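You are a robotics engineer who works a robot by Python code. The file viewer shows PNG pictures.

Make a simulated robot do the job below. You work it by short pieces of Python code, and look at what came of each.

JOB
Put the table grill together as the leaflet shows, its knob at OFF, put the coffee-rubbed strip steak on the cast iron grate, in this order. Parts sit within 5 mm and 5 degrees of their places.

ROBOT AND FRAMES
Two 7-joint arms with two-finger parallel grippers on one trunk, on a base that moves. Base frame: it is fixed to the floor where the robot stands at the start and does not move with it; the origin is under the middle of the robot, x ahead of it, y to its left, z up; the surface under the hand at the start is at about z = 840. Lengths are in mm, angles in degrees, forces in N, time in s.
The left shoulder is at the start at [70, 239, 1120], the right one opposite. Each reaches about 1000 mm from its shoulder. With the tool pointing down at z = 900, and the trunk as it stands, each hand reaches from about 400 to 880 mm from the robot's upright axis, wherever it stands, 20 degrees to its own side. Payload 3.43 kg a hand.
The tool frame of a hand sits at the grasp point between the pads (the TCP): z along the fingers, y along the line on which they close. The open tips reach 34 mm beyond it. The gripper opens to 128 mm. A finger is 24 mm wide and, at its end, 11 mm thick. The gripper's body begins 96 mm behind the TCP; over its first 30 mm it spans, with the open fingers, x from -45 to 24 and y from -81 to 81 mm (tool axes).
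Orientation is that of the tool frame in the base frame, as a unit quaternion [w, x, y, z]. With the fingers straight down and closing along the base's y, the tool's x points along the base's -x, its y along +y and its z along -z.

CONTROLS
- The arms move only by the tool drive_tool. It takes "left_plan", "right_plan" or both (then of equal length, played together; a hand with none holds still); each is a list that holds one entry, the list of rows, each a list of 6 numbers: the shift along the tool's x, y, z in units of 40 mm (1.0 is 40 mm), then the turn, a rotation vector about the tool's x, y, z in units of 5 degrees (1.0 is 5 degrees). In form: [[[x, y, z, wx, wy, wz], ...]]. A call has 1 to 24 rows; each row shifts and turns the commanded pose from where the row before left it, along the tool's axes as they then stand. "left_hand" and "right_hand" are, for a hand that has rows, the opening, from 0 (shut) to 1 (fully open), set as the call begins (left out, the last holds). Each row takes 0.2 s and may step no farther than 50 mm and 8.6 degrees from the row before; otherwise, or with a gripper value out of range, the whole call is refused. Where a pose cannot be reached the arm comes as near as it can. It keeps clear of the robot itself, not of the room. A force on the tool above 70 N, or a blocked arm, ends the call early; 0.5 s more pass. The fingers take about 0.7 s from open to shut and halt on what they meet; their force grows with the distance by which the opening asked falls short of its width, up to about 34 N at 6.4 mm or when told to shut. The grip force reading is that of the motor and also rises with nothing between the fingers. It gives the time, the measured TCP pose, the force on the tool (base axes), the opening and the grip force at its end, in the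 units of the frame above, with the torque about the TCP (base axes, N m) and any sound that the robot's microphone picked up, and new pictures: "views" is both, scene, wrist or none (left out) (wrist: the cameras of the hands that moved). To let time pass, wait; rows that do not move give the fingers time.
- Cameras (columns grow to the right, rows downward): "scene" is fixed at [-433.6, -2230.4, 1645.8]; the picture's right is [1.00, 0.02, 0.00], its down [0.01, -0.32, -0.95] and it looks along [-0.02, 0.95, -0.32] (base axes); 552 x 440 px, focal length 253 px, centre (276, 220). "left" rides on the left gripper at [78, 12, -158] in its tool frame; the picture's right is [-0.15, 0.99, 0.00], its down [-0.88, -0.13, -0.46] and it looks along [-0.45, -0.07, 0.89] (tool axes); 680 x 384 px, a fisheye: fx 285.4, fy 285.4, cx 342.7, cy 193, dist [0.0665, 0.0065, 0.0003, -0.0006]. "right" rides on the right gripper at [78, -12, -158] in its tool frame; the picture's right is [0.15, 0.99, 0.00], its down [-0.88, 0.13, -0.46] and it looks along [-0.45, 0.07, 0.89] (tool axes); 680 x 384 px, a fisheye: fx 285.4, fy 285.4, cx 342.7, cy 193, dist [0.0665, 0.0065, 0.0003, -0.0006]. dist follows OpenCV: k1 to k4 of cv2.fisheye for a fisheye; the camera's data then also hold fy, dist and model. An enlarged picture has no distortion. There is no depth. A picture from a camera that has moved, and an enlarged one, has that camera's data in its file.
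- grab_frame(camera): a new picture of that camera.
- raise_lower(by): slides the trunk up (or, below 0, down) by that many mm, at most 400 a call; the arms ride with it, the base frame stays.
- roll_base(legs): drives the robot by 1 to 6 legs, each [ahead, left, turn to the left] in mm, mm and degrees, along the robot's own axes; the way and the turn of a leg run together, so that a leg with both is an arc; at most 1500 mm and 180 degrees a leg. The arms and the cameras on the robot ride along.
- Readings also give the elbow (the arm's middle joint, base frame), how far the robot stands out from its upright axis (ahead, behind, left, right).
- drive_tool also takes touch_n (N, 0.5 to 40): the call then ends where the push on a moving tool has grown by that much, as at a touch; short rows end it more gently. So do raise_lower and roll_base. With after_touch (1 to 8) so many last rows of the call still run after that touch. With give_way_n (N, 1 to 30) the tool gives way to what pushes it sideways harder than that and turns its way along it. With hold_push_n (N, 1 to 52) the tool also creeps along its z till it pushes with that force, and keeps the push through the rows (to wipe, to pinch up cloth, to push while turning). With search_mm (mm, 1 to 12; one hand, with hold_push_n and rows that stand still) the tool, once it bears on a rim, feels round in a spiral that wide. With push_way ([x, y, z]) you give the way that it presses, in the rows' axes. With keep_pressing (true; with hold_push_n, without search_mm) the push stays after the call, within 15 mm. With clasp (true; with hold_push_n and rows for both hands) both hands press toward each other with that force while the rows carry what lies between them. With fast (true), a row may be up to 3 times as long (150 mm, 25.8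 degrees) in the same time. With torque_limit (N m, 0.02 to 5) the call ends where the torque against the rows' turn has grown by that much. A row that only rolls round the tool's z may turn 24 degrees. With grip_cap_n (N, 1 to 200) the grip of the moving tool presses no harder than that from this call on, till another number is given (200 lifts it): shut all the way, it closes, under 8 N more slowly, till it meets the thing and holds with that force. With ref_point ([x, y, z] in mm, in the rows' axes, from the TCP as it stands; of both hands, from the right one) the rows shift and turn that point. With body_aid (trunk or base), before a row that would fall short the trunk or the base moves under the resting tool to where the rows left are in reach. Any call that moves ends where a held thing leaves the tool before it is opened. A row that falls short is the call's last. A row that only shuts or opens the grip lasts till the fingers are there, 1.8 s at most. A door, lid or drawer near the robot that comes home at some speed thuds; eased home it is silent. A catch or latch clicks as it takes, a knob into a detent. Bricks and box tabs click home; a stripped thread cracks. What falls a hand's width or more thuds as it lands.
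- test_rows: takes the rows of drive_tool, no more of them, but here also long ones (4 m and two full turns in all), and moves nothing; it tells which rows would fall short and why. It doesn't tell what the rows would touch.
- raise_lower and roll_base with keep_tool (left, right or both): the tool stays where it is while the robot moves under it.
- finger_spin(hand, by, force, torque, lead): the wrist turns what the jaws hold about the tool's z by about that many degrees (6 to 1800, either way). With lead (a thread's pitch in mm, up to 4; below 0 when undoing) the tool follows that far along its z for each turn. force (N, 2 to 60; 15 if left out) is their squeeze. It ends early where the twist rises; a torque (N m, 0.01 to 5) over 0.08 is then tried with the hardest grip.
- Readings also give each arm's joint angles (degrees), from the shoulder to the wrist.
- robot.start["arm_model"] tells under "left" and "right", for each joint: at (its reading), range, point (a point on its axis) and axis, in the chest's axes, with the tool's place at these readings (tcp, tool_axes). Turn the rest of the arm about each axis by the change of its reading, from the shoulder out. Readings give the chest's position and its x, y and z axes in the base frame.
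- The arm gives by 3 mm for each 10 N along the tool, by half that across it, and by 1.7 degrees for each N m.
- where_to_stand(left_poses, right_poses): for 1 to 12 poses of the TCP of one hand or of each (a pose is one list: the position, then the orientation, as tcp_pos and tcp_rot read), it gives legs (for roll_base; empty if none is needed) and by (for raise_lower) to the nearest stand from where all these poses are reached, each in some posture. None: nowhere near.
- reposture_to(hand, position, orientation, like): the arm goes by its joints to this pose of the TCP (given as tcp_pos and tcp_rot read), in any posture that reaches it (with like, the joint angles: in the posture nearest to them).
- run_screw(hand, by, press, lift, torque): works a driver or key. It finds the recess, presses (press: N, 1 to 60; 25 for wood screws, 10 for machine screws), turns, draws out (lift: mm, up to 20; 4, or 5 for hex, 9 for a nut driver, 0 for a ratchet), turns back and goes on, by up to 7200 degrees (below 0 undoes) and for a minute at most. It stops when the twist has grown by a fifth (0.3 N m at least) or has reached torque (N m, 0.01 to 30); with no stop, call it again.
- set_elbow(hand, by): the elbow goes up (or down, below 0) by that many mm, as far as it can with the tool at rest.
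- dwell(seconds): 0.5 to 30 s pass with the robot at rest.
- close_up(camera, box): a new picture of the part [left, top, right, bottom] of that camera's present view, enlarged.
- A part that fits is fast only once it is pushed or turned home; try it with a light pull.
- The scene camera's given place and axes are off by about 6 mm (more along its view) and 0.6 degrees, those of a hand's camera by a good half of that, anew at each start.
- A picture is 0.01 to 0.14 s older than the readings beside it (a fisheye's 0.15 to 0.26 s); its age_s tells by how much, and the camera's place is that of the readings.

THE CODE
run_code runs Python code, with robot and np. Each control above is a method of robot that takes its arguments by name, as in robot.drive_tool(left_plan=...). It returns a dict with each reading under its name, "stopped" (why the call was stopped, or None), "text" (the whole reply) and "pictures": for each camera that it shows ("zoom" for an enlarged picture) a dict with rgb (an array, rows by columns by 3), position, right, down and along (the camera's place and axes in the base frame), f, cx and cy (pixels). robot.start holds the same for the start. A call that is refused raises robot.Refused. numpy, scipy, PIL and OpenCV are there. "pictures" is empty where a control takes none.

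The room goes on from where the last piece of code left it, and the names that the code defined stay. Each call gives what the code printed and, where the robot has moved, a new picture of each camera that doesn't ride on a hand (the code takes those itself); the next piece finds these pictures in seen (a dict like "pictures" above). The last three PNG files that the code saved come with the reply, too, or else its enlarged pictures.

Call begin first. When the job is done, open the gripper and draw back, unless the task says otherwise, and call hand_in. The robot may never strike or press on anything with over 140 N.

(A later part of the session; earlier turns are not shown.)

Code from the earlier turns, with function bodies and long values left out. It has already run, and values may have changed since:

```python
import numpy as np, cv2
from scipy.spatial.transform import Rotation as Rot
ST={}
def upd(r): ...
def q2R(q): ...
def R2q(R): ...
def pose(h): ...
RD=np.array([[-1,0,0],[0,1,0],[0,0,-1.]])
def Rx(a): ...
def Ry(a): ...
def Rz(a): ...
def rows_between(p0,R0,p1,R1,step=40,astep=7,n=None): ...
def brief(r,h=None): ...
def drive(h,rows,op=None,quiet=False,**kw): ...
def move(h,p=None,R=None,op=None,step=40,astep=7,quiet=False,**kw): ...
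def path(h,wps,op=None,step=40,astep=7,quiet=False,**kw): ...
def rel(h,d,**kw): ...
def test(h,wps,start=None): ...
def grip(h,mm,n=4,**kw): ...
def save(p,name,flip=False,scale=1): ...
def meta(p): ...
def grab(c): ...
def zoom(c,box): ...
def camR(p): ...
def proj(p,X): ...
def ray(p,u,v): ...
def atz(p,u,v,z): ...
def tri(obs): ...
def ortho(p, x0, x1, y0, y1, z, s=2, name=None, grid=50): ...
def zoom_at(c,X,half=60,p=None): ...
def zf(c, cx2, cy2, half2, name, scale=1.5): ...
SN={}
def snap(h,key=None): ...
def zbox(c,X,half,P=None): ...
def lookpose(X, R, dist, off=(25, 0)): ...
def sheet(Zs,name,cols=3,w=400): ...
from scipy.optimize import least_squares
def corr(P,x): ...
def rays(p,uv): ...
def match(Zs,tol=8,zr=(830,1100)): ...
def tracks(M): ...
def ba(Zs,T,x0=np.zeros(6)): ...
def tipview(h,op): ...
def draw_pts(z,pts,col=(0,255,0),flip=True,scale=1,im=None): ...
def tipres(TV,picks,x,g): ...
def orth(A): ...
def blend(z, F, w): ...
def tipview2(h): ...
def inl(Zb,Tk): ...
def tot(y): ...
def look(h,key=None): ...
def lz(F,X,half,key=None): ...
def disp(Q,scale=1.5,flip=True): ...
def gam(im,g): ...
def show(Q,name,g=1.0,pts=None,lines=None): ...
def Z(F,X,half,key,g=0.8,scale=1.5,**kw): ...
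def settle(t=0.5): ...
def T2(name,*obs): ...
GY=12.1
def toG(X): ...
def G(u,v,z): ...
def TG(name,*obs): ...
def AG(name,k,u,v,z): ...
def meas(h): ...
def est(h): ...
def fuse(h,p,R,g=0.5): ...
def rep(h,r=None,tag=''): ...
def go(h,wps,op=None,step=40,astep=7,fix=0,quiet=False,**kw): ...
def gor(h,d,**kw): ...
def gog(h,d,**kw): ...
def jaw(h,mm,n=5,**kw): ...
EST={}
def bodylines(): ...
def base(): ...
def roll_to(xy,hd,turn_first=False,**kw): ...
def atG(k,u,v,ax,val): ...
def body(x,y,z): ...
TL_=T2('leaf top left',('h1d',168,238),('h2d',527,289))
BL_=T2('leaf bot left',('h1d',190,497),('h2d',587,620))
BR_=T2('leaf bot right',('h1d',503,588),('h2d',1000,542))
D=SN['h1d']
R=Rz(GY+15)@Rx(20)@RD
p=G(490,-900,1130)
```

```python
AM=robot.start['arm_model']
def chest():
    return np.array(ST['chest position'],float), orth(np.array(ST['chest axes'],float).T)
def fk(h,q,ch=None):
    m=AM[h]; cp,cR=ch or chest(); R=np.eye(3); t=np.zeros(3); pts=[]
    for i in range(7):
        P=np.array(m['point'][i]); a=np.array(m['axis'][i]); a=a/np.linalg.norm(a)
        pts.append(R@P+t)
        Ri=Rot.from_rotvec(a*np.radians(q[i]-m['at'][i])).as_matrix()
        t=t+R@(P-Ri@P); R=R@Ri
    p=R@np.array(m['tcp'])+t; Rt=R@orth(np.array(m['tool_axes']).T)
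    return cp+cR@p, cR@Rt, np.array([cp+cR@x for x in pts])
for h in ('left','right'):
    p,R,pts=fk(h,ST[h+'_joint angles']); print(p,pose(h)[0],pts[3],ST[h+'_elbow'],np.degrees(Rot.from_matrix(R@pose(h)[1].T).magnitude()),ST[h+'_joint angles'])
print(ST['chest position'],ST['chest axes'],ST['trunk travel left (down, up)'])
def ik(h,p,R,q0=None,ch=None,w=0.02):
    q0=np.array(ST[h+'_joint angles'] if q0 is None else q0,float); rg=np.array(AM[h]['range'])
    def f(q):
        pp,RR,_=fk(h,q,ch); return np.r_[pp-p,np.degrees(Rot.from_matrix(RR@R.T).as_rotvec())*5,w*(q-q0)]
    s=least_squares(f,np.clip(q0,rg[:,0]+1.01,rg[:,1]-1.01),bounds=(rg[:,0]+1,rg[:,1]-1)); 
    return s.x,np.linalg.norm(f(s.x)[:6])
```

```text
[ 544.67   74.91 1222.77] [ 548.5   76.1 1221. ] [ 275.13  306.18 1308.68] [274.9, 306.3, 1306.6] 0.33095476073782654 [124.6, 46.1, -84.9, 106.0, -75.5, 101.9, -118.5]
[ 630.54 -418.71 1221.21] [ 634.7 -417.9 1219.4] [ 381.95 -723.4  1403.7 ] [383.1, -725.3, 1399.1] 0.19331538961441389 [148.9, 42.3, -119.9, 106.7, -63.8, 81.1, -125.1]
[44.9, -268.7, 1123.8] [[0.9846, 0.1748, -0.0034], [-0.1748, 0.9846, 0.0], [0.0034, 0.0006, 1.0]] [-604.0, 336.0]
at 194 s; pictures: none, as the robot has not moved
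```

```python
r=upd(robot.raise_lower(by=100)); EST.clear(); rep('right',r)
roll_to(G(-250,-680,0),GY)
R=Rz(GY)@Ry(-8)@Rx(12)@RD; p=G(500,-920,1130)
test('right',[(p,R)]); q,e=ik('right',p,R); print(q,e,[toG(x) for x in fk('right',q)[2][[3,5]]])
```

```text
right p [ 635.  -417.5 1318.1] G [ 221.3 -887.5 1318.1] F [-0.8, 0.3, 0.6] T [0.0, -0.02, 0.01] op 128.0 gf 0.1
base [ 134.2 -308.4   12. ] G [-245.53 -675.83    0.  ]
 left p [ 629.    48.8 1320.3] G [ 313.1 -430.3 1320.3] F [-0.7, 0.5, -0.4] T [-0.04, -0.01, -0.01] op 128.1 gf 0.0
 right p [ 731.8 -442.7 1319.7] G [ 310.6 -932.4 1319.7] F [-0.8, 0.0, 0.2] T [-0.02, 0.06, -0.03] op 128.0 gf 0.1
2 rows: every row is in reach
[ 115.68   32.32 -117.89   71.27  -59.07   71.95 -149.62] 0.009382248350568303 [array([  167.95, -1124.7 ,  1374.24]), array([ 467.8 , -969.02, 1358.6 ])]
at 198 s; pictures: scene
```

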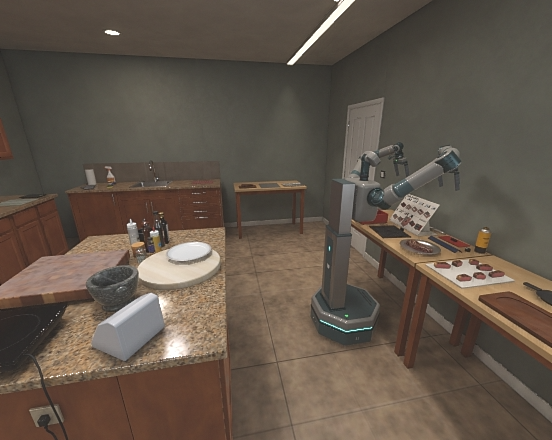

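```python
go('right',(p,R),step=30); settle()
F=look('right','k1'); SN['k1d']=disp(F,2); show(SN['k1d'],'r.png')
Z(F,G(565,-660,850),80,'k1b',g=0.7);
```

```text
right p [ 915.  -391.2 1129.6] G [ 500.5 -920.4 1129.6] F [0.3, -0.8, -0.4] T [0.0, 0.03, -0.02] op 128.0 gf 0.0
at 202 s; pictures: scene, r.png, k1b.png
```

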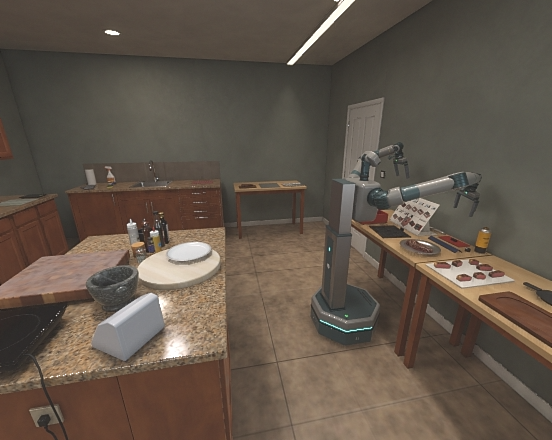

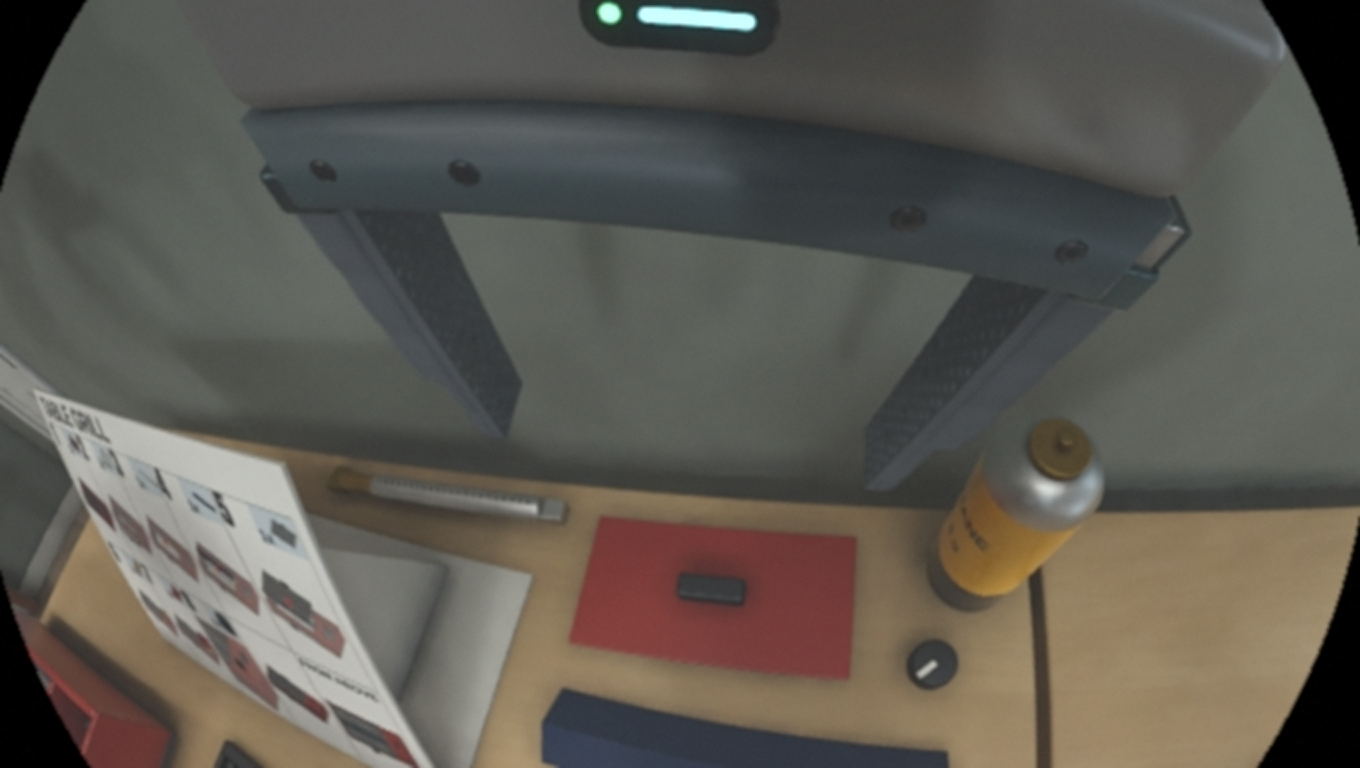

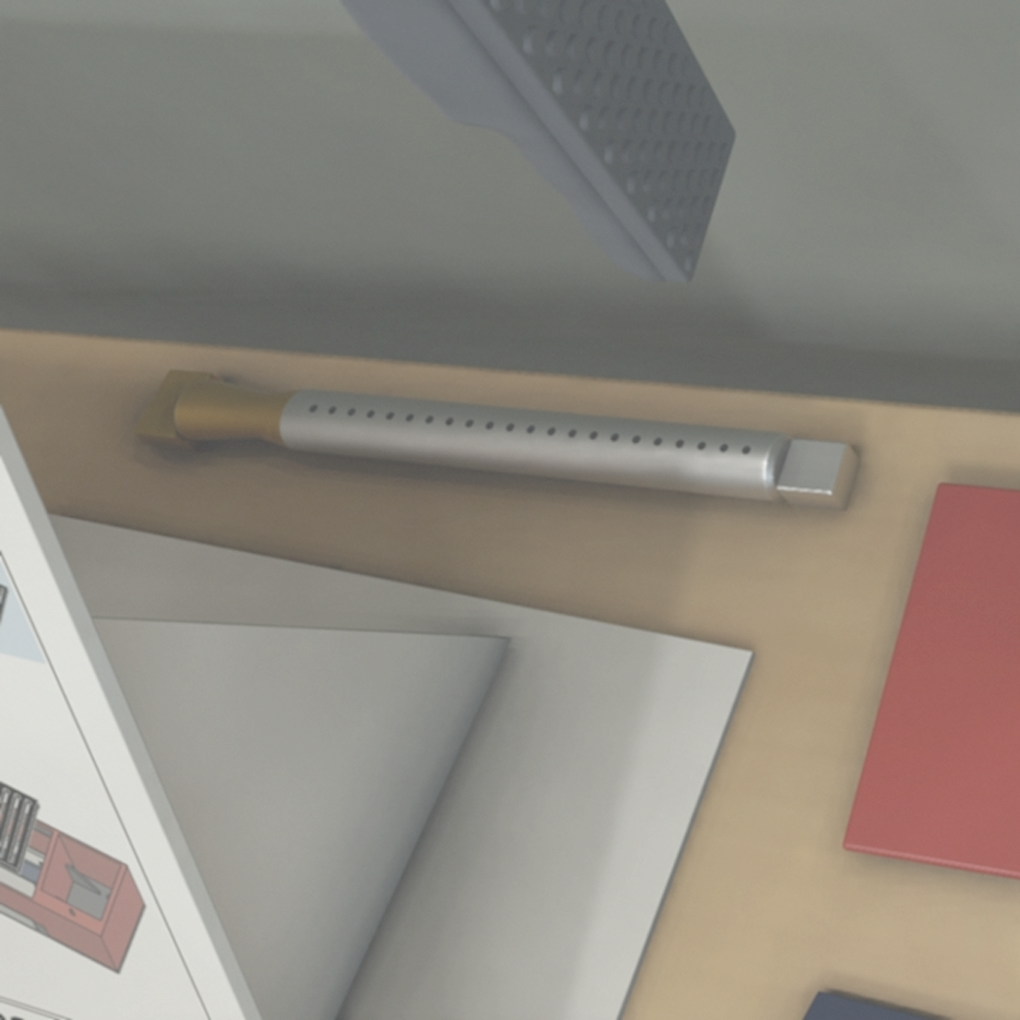

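```python
Z(F,G(520,-900,850),80,'k1c',g=0.7);Z(F,G(500,-1060,900),70,'k1k',g=0.7)
R=Rz(GY)@Ry(5)@Rx(-5)@RD; p=G(535,-800,1230)
test('right',[(p,R)])
```

```text
2 rows: right hand would fall short: row 2 (row 2: the arm is stretched; short by 18.0 mm and 2.0 degrees; the last pose is in reach with the trunk moved by 100.0 mm; with body_aid the robot looks for a place from which the rows are in reach)
at 202 s; pictures: scene, k1c.png, k1k.png
```

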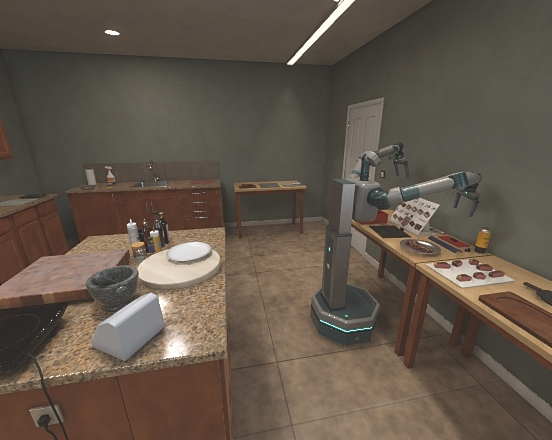

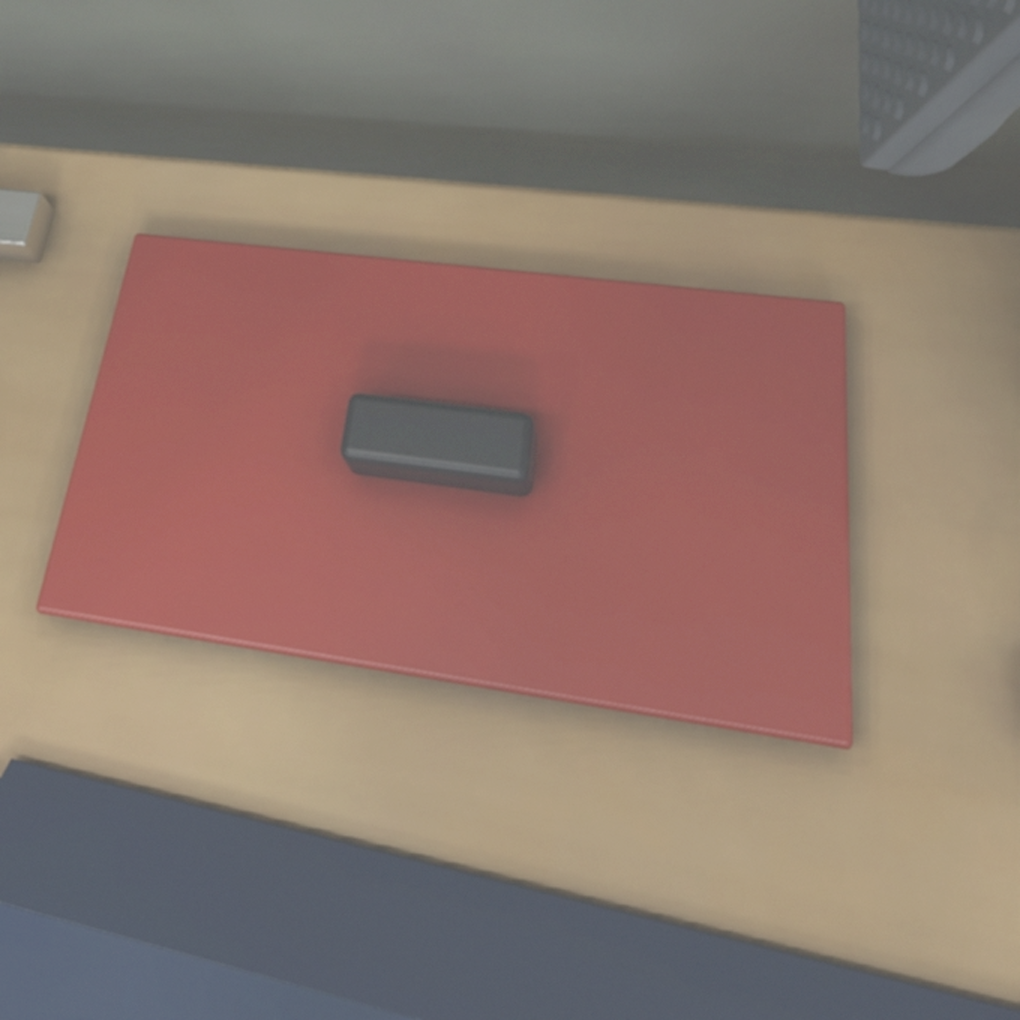

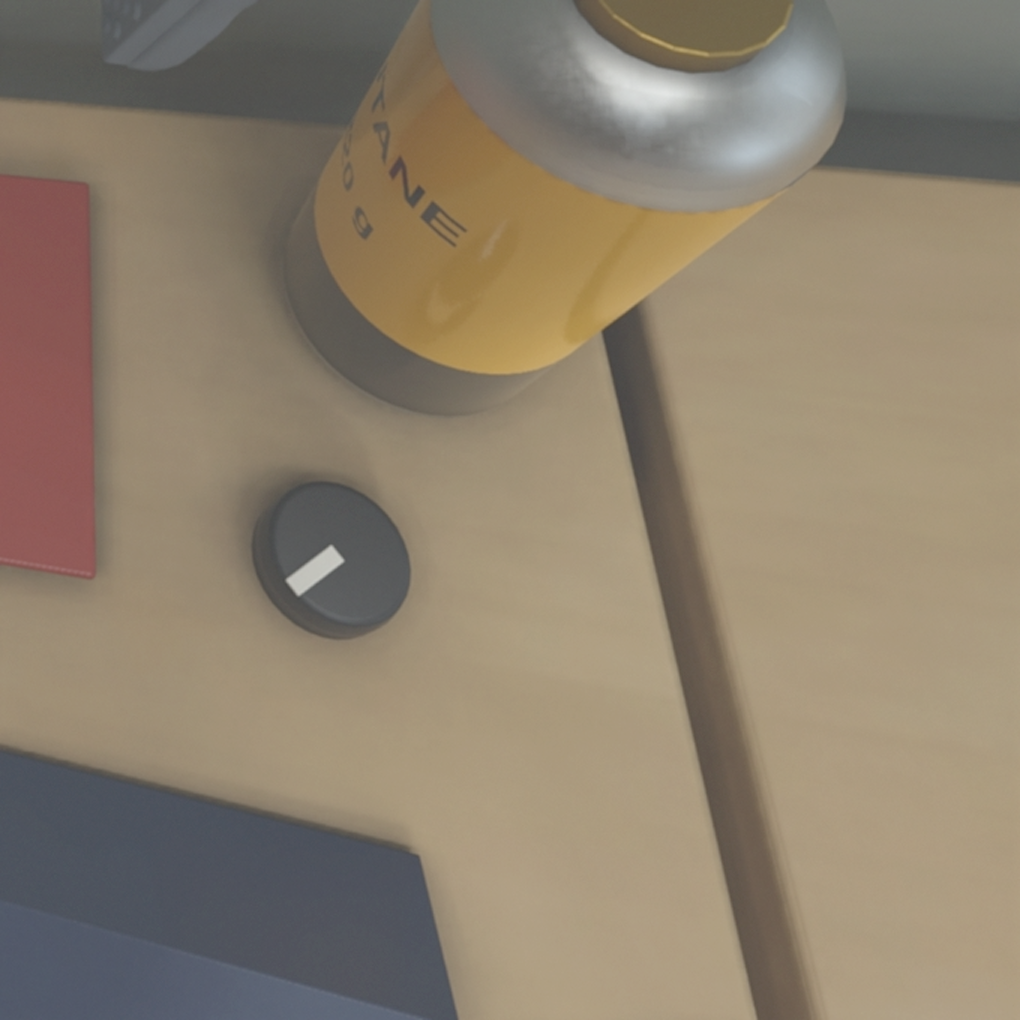

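```python
Rw=Rz(GY)@Ry(-45)@RD
go('right',(G(555,-900,1130),Rw),op=10,fix=1)
r=go('right',(G(625,-900,1130),Rw),step=3,touch_n=2)
p,R=est('right'); print('tip corner',toG(p+R@np.array([-12,0,34])))
gog('right',[-60,0,0])
```

```text
right p [ 964.  -359.8 1129.5] G [ 555.1 -900.  1129.5] F [0.6, 1.3, -0.2] T [0.0, -0.02, -0.05] op 9.0 gf 0.1
 right p [1005.6 -352.2 1130.9] G [ 597.3 -901.3 1130.9] F [-0.5, -0.7, 0.1] T [0.01, 0.04, 0.02] op 9.0 gf 0.0
   STOPPED: stopped in row 17 (right hand): the force on the tool changed by as much as was asked; the commanded pose now lies on the row's line, as far along as the tool got
   >> stopped in row 17 (right hand): the force on the tool changed by as much as was asked; the commanded pose now lies on the row's line, as far along as the tool got
tip corner [ 629.88 -901.34 1115.34]
 right p [ 947.6 -363.8 1130.1] G [ 538.2 -900.5 1130.1] F [0.0, -0.4, 0.0] T [0.0, 0.0, -0.03] op 9.0 gf 0.0
at 209 s; pictures: scene
```

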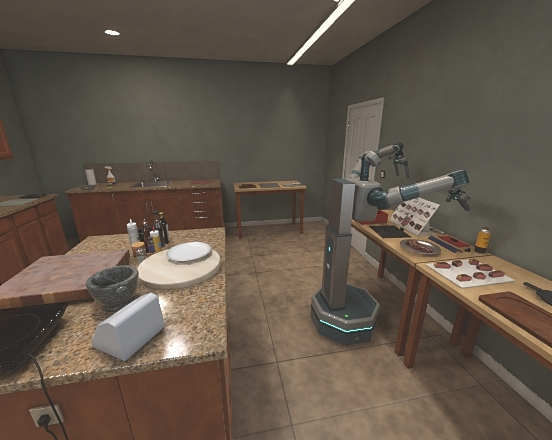

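```python
R=Rz(GY)@Ry(-8)@Rx(10)@RD; p=G(545,-865,980)
q,e=ik('right',p,R); print(q,e,[toG(x) for x in fk('right',q)[2][[3,5]]])
go('right',[(G(520,-890,1100),R),(p,R)],op=100,step=25); settle()
F=look('right','k2'); Z(F,G(565,-660,850),100,'k2b',g=0.7);Z(F,G(568,-740,850),35,'k2e',g=0.7);
z=zoom('scene',[415,185,500,253]);save(z,'b.png',scale=2)
```

```text
[  95.64   25.11 -104.94   62.1   -75.71   69.14 -146.2 ] 0.017971140561315834 [array([  222.19, -1073.53,  1254.66]), array([ 512.57, -905.93, 1210.16])]
 right p [ 946.3 -327.9  981.3] G [ 544.4 -865.2  981.3] F [-0.8, 0.1, 0.0] T [0.02, 0.0, 0.0] op 99.7 gf 0.1
at 213 s; pictures: scene, k2b.png, k2e.png, b.png
```

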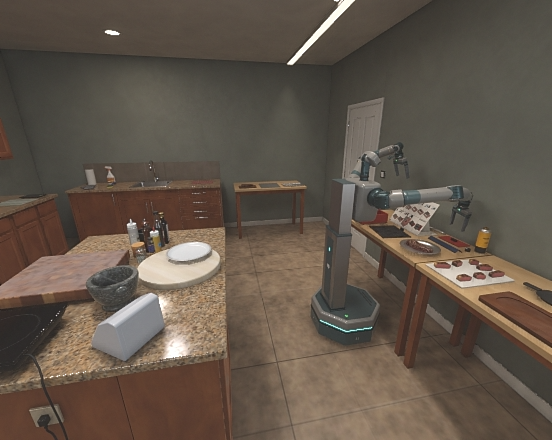

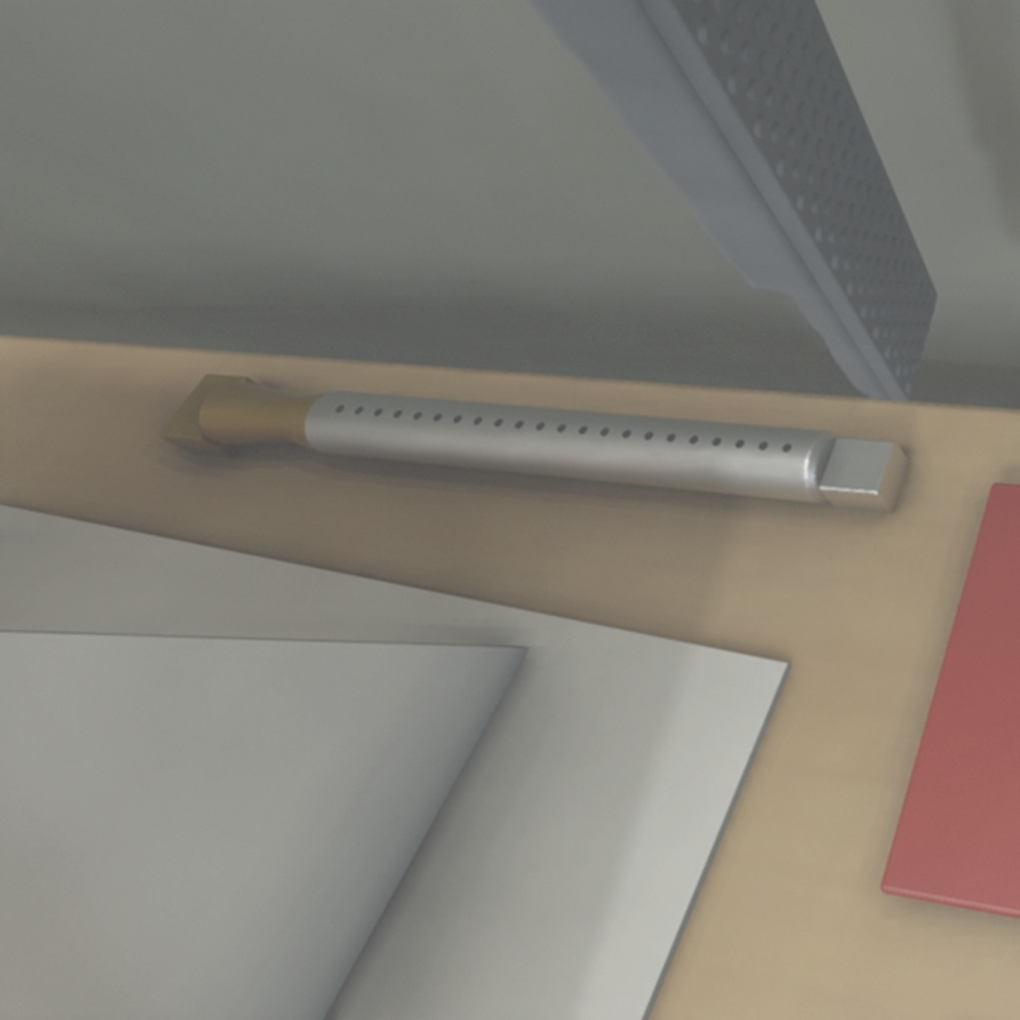

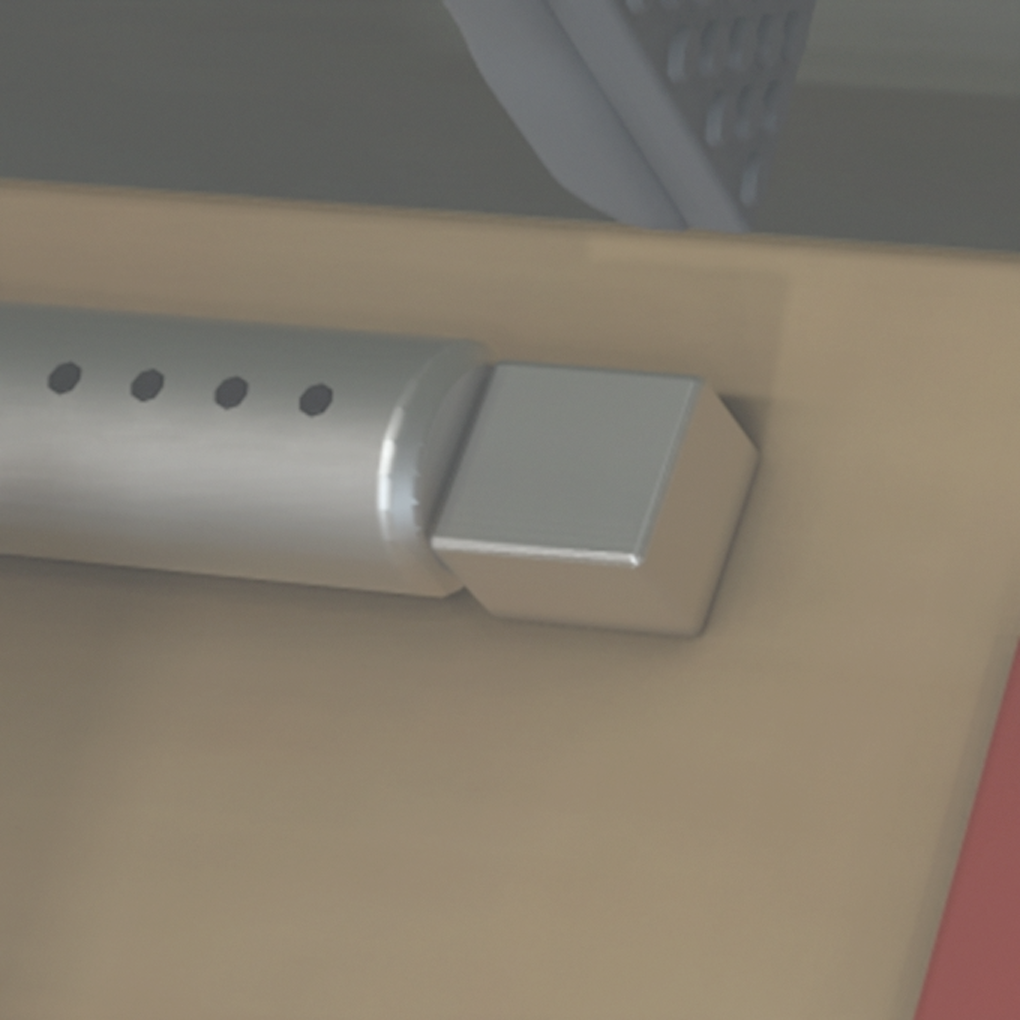

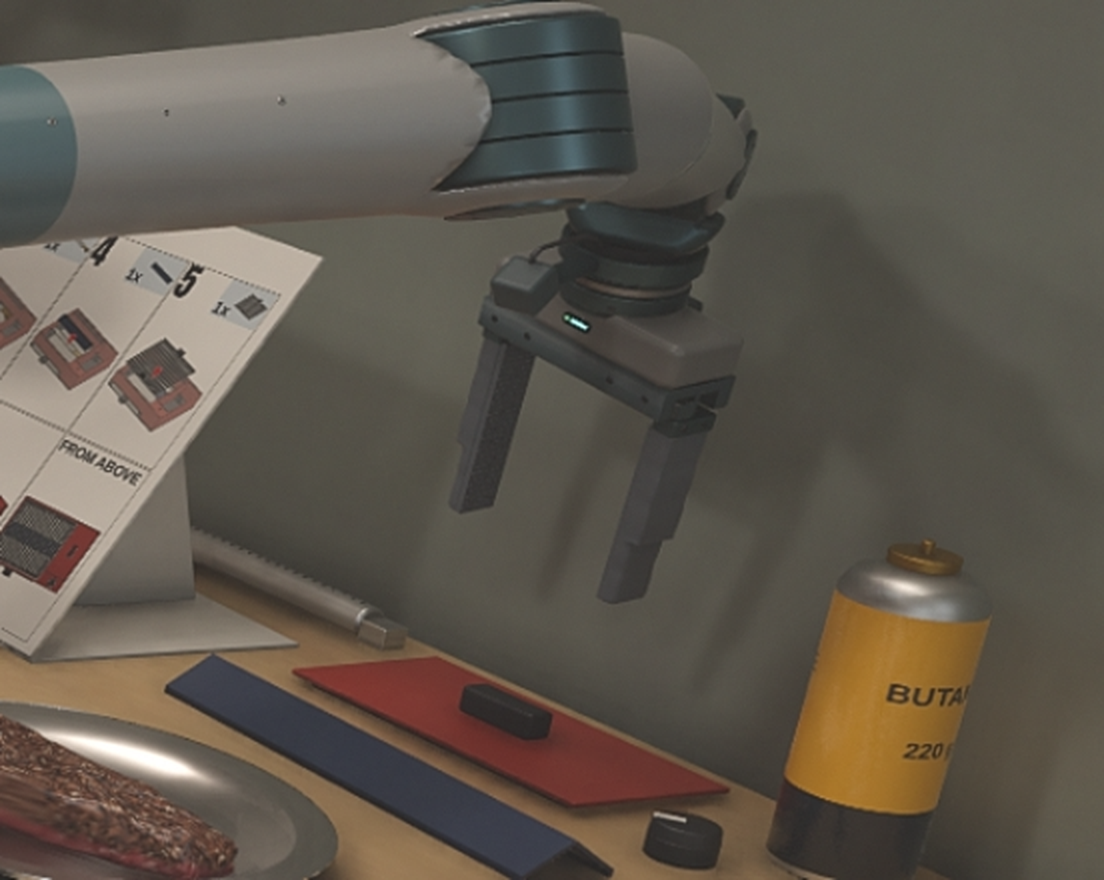

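```python
TG('hole first',('k1b',746,450),('k2b',787,448));TG('hole last',('k1b',313,408),('k2b',340,409))
TG('steel top front right',('k1b',831,491),('k2b',877,493))
TG('steel top front left',('k1b',778,487),('k2b',821,487))
TG('brass top back left',('k1b',169,371),('k2b',208,375))
TG('brass top front left',('k1b',137,431),('k2b',165,436))
TG('strut foot',('k1b',511,638),('k2b',528,647));TG('stand corner',('k1b',753,652),('k2b',790,662))
for u,v in [(494,364),(699,376),(637,563),(433,542)]: AG('steel top','k2e',u,v,857)
AG('steel bottom','k2e',701,637,840);AG('steel bottom','k2e',760,456,840)
for u,v in [(208,375),(250,378),(165,436)]: AG('brass top','k2b',u,v,859)
for u,v in [(20,338),(1000,409)]: AG('table edge','k2b',u,v,839)
go('right',[(G(500,-890,1100),R),(G(330,-880,1200),Rz(GY-90)@RD)],op=34,step=30)
Rl=Rz(GY-75)@Ry(-80)@RD; pl=lookpose(G(330,-880,1290),Rl,420,(-50,0)); print(toG(pl))
test('left',[(pl,Rl)])
```

```text
hole first [ 571.8 -719.5  853.3] [0.32, 0.32]
hole last [ 569.8 -551.3  857.2] [0.52, 0.52]
steel top front right [ 569.9 -741.6  830. ] [0.39, 0.39]
steel top front left [ 565.1 -728.5  841.4] [0.4, 0.4]
brass top back left [ 582.7 -470.9  848.1] [0.66, 0.66]
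brass top front left [ 558.2 -471.5  846.8] [0.74, 0.74]
strut foot [ 507.4 -650.7  836.1] [0.53, 0.53]
stand corner [ 521.  -719.1  805.2] [0.69, 0.69]
steel top [ 575.4 -736.4  857. ]
steel top [ 575.9 -755.3  857. ]
steel top [ 558.7 -755.6  857. ]
steel top [ 558.8 -737.1  857. ]
steel bottom [ 559.8 -754.5  840. ]
steel bottom [ 577.  -754.3  840. ]
brass top [ 577.6 -486.8  859. ]
brass top [ 577.8 -506.   859. ]
brass top [ 553.1 -489.5  859. ]
table edge [ 597.3 -344.8  839. ]
table edge [ 599.2 -778.2  839. ]
 right p [ 739.6 -387.4 1199.4] G [ 329.9 -880.  1199.4] F [0.0, 0.1, -0.3] T [-0.01, 0.03, 0.01] op 33.7 gf 0.1
[ 264.48 -635.47 1363.07]
4 rows: every row is in reach
at 217 s; pictures: scene
```

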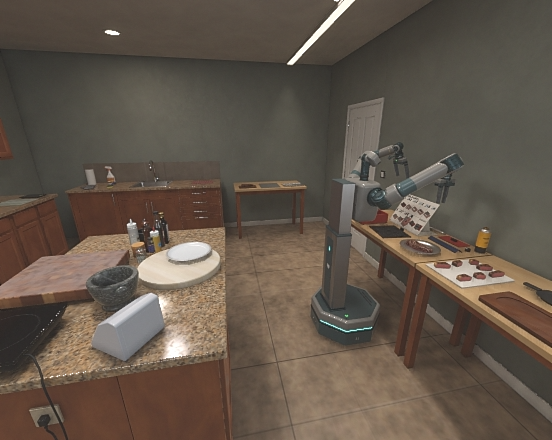

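```python
go('left',(pl,Rl)); settle()
F=look('left'); z=Z(F,G(330,-880,1320),110,'gr1',g=0.7)
pr,Rr=meas('right')
def atT(P,u,v,ax,val,pr,Rr):
    o,d=ray(P,u,v); o=Rr.T@(o-pr); d=Rr.T@d; return o+d*(val-o[ax])/d[ax]
```

```text
left p [ 624.4 -162.2 1363.1] G [ 264.5 -635.6 1363.1] F [-0.3, 0.4, 1.2] T [-0.02, 0.0, 0.0] op 128.1 gf 0.0
at 222 s; pictures: scene, gr1.png
```

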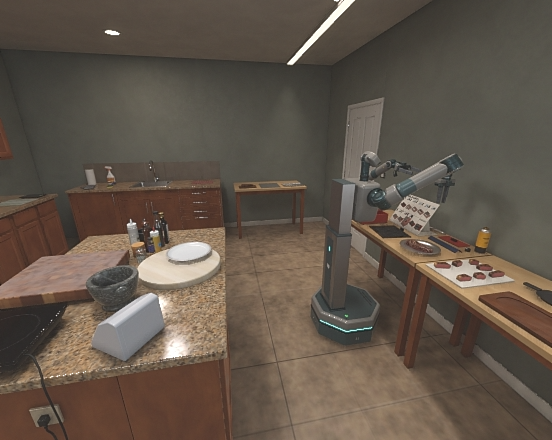

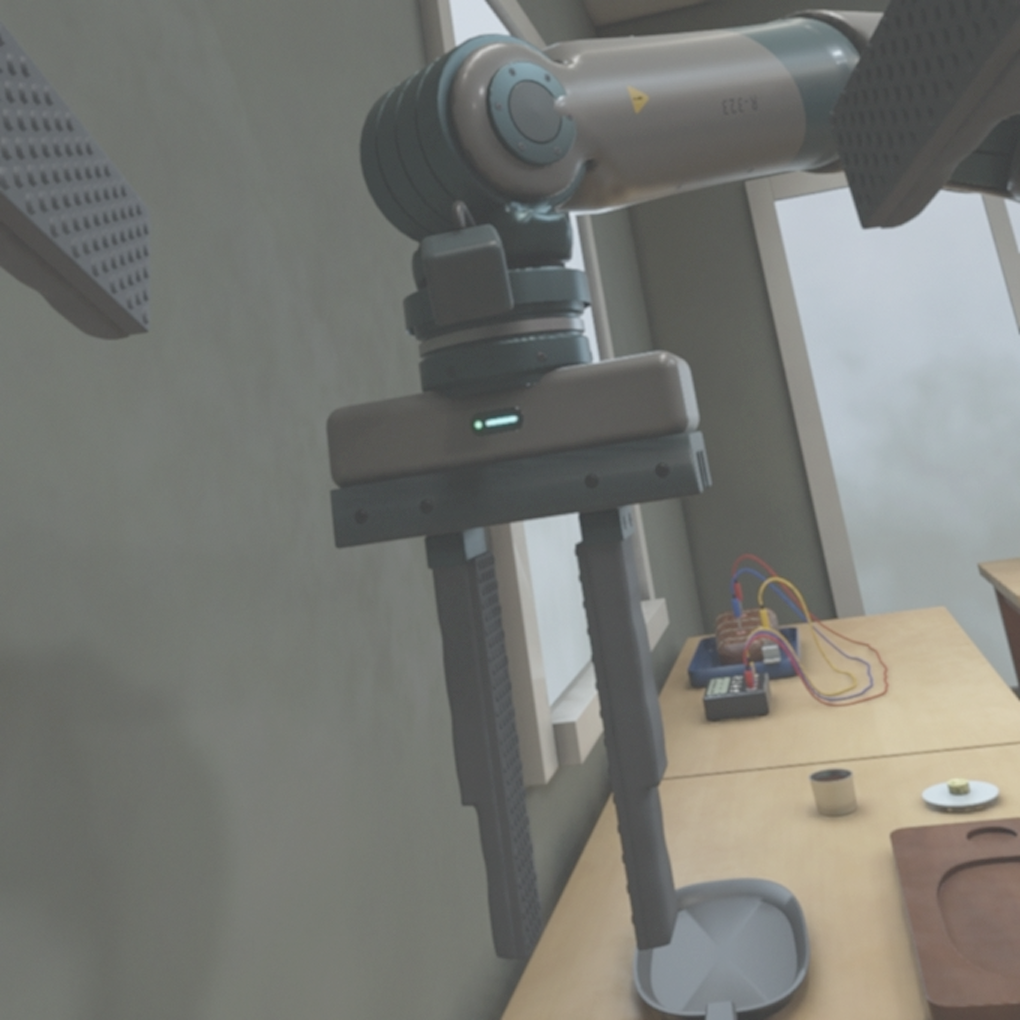

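```python
P=SN['gr1']
for n,u,v,x in [('rail bot L',336,548,21),('rail top L',331,490,21),('rail bot R',701,494,21),('housing top L',328,412,24),('housing top R',678,352,24),('carriage L',428,566,15),('step L',463,804,13),('step L in',478,807,13),('tip L out',497,954,12),('tip L in',522,960,12),('tip R in',640,949,12),('tip R out',667,944,12),('wrist L',361,150,0),('wrist top',490,35,0),('forearm top',700,32,0),('forearm bot',700,190,0),('ring L',405,305,0),('ring R',590,285,0),('cam BL',434,326,95),('cam BR',513,310,95),('cam top',460,231,95)]:
    print(n,np.round(atT(P,u,v,0,x,pr,Rr),1))
```

```text
rail bot L [ 21.   62.6 -96.4]
rail top L [  21.    62.4 -115.8]
rail bot R [ 21.  -65.8 -96.2]
housing top L [  24.    59.4 -142.4]
housing top R [  24.   -67.3 -142.1]
carriage L [ 15.   32.1 -85.9]
step L [ 13.   30.5 -11.8]
step L in [ 13.   25.6 -10.5]
tip L out [12.  25.6 31.4]
tip L in [12.  17.7 33.5]
tip R in [ 12.  -20.4  32.9]
tip R out [ 12.  -29.   32.1]
wrist L [   0.    44.6 -243.1]
wrist top [   0.   -14.9 -278.7]
forearm top [   0.   -96.2 -260.3]
forearm bot [   0.   -84.3 -200. ]
ring L [   0.    34.1 -178.6]
ring R [   0.   -37.8 -173.1]
cam BL [  95.    -5.7 -156.2]
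cam BR [  95.   -29.6 -156.6]
cam top [  95.   -17.3 -182.2]
at 222 s; pictures: none, as the robot has not moved
```

```python
def quadpts(a,b,c,d,s=8):
    a,b,c,d=[np.array(x,float) for x in (a,b,c,d)]
    n=int(np.linalg.norm(b-a)/s)+2;m=int(np.linalg.norm(d-a)/s)+2
    U,V=np.meshgrid(np.linspace(0,1,n),np.linspace(0,1,m));U=U.reshape(-1,1);V=V.reshape(-1,1)
    return a*(1-U)*(1-V)+b*U*(1-V)+c*U*V+d*(1-U)*V
def cylpts(c,r,z0,z1):
    return np.array([[c[0]+rr*np.cos(a),c[1]+rr*np.sin(a),z] for z in np.arange(z0,z1+1,(z1-z0)/20) for a in np.linspace(0,6.28,24) for rr in (r,)])
OB={'leaf':quadpts(G(338,-311,845),G(317,-731,847),G(470,-739,1107),G(488,-318,1107)),
    'strut':quadpts(G(340,-651,845),G(510,-651,841),G(410,-651,1000),G(400,-651,1000)),
    'can':cylpts(G(546,-1079,0),34,840,1030),
    'grill':np.vstack([quadpts(G(*a,840),G(*b,840),G(*b,936),G(*a,936)) for a,b in [((0,0),(260,0)),((260,0),(260,-401)),((260,-401),(0,-401)),((0,-401),(0,0)),((0,-292),(260,-292))]])}
def segd(X,a,b):
    t=np.clip((X-a)@(b-a)/((b-a)@(b-a)),0,1); return np.linalg.norm(X-a-t[:,None]*(b-a),axis=1)
def boxd(Y,lo,hi):
    d=np.maximum(np.maximum(np.array(lo)-Y,Y-np.array(hi)),0); return np.linalg.norm(d,axis=1)
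def boxes(op):
    w=max(66,op/2+17)
    return {'fing+':([-14,op/2,-96],[14,op/2+15,-10]),'fing-':([-14,-op/2-15,-96],[14,-op/2,-10]),'tip+':([-12,op/2,-10],[12,op/2+10,34]),'tip-':([-12,-op/2-10,-10],[12,-op/2,34]),'body':([-45,-w,-144],[24,w,-96]),'ring':([-40,-40,-200],[40,40,-144]),'cam':([40,-30,-190],[102,30,-143])}
def clear(h,p,R,op,q0=None,obs=None,pr=True):
    q,e=ik(h,p,R,q0); pts=fk(h,q)[2]; out={}
    for k,X in OB.items():
        if obs and k not in obs: continue
        Y=(X-p)@R; ds={n:boxd(Y,*b).min() for n,b in boxes(op).items()}
        ds['wrist']=(np.linalg.norm(X-pts[5],axis=1)-58).min(); ds['fore']=(segd(X,pts[5],pts[3])-45).min(); ds['upper']=(segd(X,pts[1],pts[3])-60).min()
        n=min(ds,key=ds.get); out[k]=(n,round(ds[n]))
    cs=[(n,p+R@np.array([x,y,z])) for n,(lo,hi) in boxes(op).items() for x in (lo[0],hi[0]) for y in (lo[1],hi[1]) for z in (lo[2],hi[2])]
    w=[(630-toG(c)[0],n) for n,c in cs]+[(630-toG(pts[5])[0]-58,'wrist')]; out['wall']=(min(w)[1],round(min(w)[0]))
    t=[(c[2]-840,n) for n,c in cs]+[(pts[5][2]-58-840,'wrist'),(pts[3][2]-60-840,'elbow')]; out['table']=(min(t)[1],round(min(t)[0],1))
    if pr: print(np.round(toG(p)),'ikerr %.1f'%e,np.round(q).astype(int).tolist(),out)
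    return q,out
def RG(yaw,ty=0,tx=0):
    # yaw about vertical; then lean: ty>0 = fingers toward +u ; tx>0 = fingers toward +v
    return Rz(GY)@Ry(-ty)@Rx(tx)@Rz(yaw)@RD
q0=np.array([95.6,25,-105,62,-75,69,124])
for ty,tx in [(7,10),(7,15),(8,12)]:
    R=RG(90,ty,tx); tip=G(567.4,-749,845); p=tip-R[:,2]*34
    clear('right',p,R,32,q0)
```

```text
[ 563. -755.  878.] ikerr 0.0 [86, 9, -106, 45, -76, 65, 123] {'leaf': ('wrist', 28), 'strut': ('body', 91), 'can': ('cam', 158), 'grill': ('body', 398), 'wall': ('body', 12), 'table': ('tip+', np.float64(-0.2))}
[ 563. -758.  878.] ikerr 0.0 [85, 12, -103, 46, -74, 63, 120] {'leaf': ('wrist', 45), 'strut': ('tip+', 92), 'can': ('cam', 140), 'grill': ('body', 408), 'wall': ('body', 12), 'table': ('tip+', np.float64(-1.3))}
[ 563. -756.  878.] ikerr 0.0 [86, 11, -105, 47, -76, 63, 123] {'leaf': ('wrist', 32), 'strut': ('tip+', 92), 'can': ('cam', 150), 'grill': ('body', 401), 'wall': ('body', 14), 'table': ('tip+', np.float64(-1.1))}
at 222 s; pictures: none, as the robot has not moved
```

```python
go('left',(G(250,-330,1250),RG(0,20)))
Rb=RG(90,7,12)
go('right',[(G(330,-880,1180),RG(-180,7,0)),(G(330,-880,1150),RG(-225,7,6)),(G(400,-880,1120),Rb)],op=34)
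print(ST['right_joint angles'])
tip=G(567.4,-749.5,846.5); pgb=tip-Rb[:,2]*34
W=[G(500,-860,1050),G(545,-820,980),pgb-Rb[:,2]*60,pgb]
q=None
for w in W: q,_=clear('right',w,Rb,34,q)
test('right',[(w,Rb) for w in W])
```

```text
left p [ 546.7  133.2 1249.2] G [ 250.4 -330.5 1249.2] F [0.2, -0.6, -0.8] T [0.0, 0.04, 0.02] op 128.1 gf 0.2
 right p [ 808.3 -372.4 1120.4] G [ 400.2 -879.7 1120.4] F [-0.8, 0.2, -0.1] T [0.01, 0.04, 0.03] op 33.7 gf 0.1
[125.9, 36.6, -125.6, 96.9, -59.4, 62.3, 135.7]
[ 500. -860. 1050.] ikerr 0.0 [112, 27, -124, 74, -58, 62, 125] {'leaf': ('body', 106), 'strut': ('tip+', 201), 'can': ('cam', 154), 'grill': ('tip+', 497), 'wall': ('body', 75), 'table': ('tip+', np.float64(171.2))}
[ 545. -820.  980.] ikerr 0.0 [102, 18, -123, 60, -57, 60, 121] {'leaf': ('body', 59), 'strut': ('tip+', 164), 'can': ('cam', 118), 'grill': ('body', 467), 'wall': ('body', 30), 'table': ('tip+', np.float64(101.2))}
[ 556. -769.  938.] ikerr 0.0 [97, 11, -122, 53, -57, 59, 121] {'leaf': ('body', 23), 'strut': ('tip+', 113), 'can': ('cam', 149), 'grill': ('body', 419), 'wall': ('body', 19), 'table': ('tip+', np.float64(59.0))}
[ 563. -757.  880.] ikerr 0.0 [91, 8, -122, 45, -58, 57, 118] {'leaf': ('wrist', 35), 'strut': ('tip+', 92), 'can': ('cam', 150), 'grill': ('body', 403), 'wall': ('body', 12), 'table': ('tip+', np.float64(0.7))}
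4 rows: every row is in reach
at 233 s; pictures: scene
```

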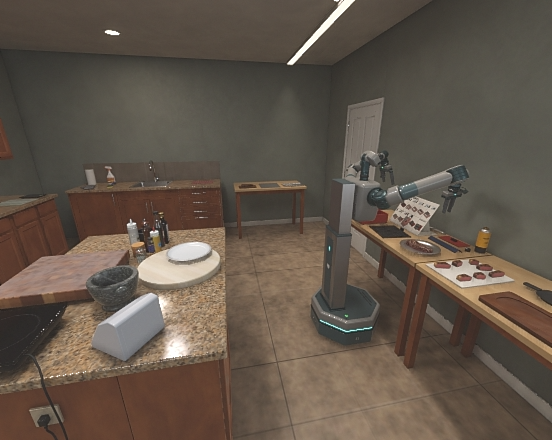

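```python
go('right',[(W[0],Rb),(W[1],Rb)],step=15)
W2=pgb+Rz(GY)@np.array([-3,-8,35]); clear('right',W2,Rb,34)
go('right',(W2,Rb),step=5,touch_n=3,fix=1); settle()
F=look('right'); show(disp(F,2),'r.png')
blk=[G(575.4,-736.4,857),G(575.9,-755.3,857),G(558.7,-755.6,857),G(558.8,-737.1,857)]
Z(F,G(567,-745,860),60,'k3',g=0.7,pts=blk)
z=zoom('scene',[415,185,500,253]);save(z,'b.png',scale=2)
```

```text
right p [ 938.3 -283.   979.7] G [ 546.  -819.5  979.7] F [0.1, 0.9, -0.3] T [-0.02, -0.01, 0.0] op 33.7 gf 0.0
[ 560. -765.  915.] ikerr 0.0 [95, 11, -122, 50, -58, 58, 120] {'leaf': ('body', 34), 'strut': ('tip+', 105), 'can': ('cam', 148), 'grill': ('body', 412), 'wall': ('body', 15), 'table': ('tip+', np.float64(35.7))}
 right p [ 941.2 -226.6  914.9] G [ 560.7 -765.   914.9] F [-0.6, 0.5, 0.2] T [-0.02, 0.03, 0.03] op 33.7 gf 0.2
at 241 s; pictures: scene, r.png, k3.png, b.png
```

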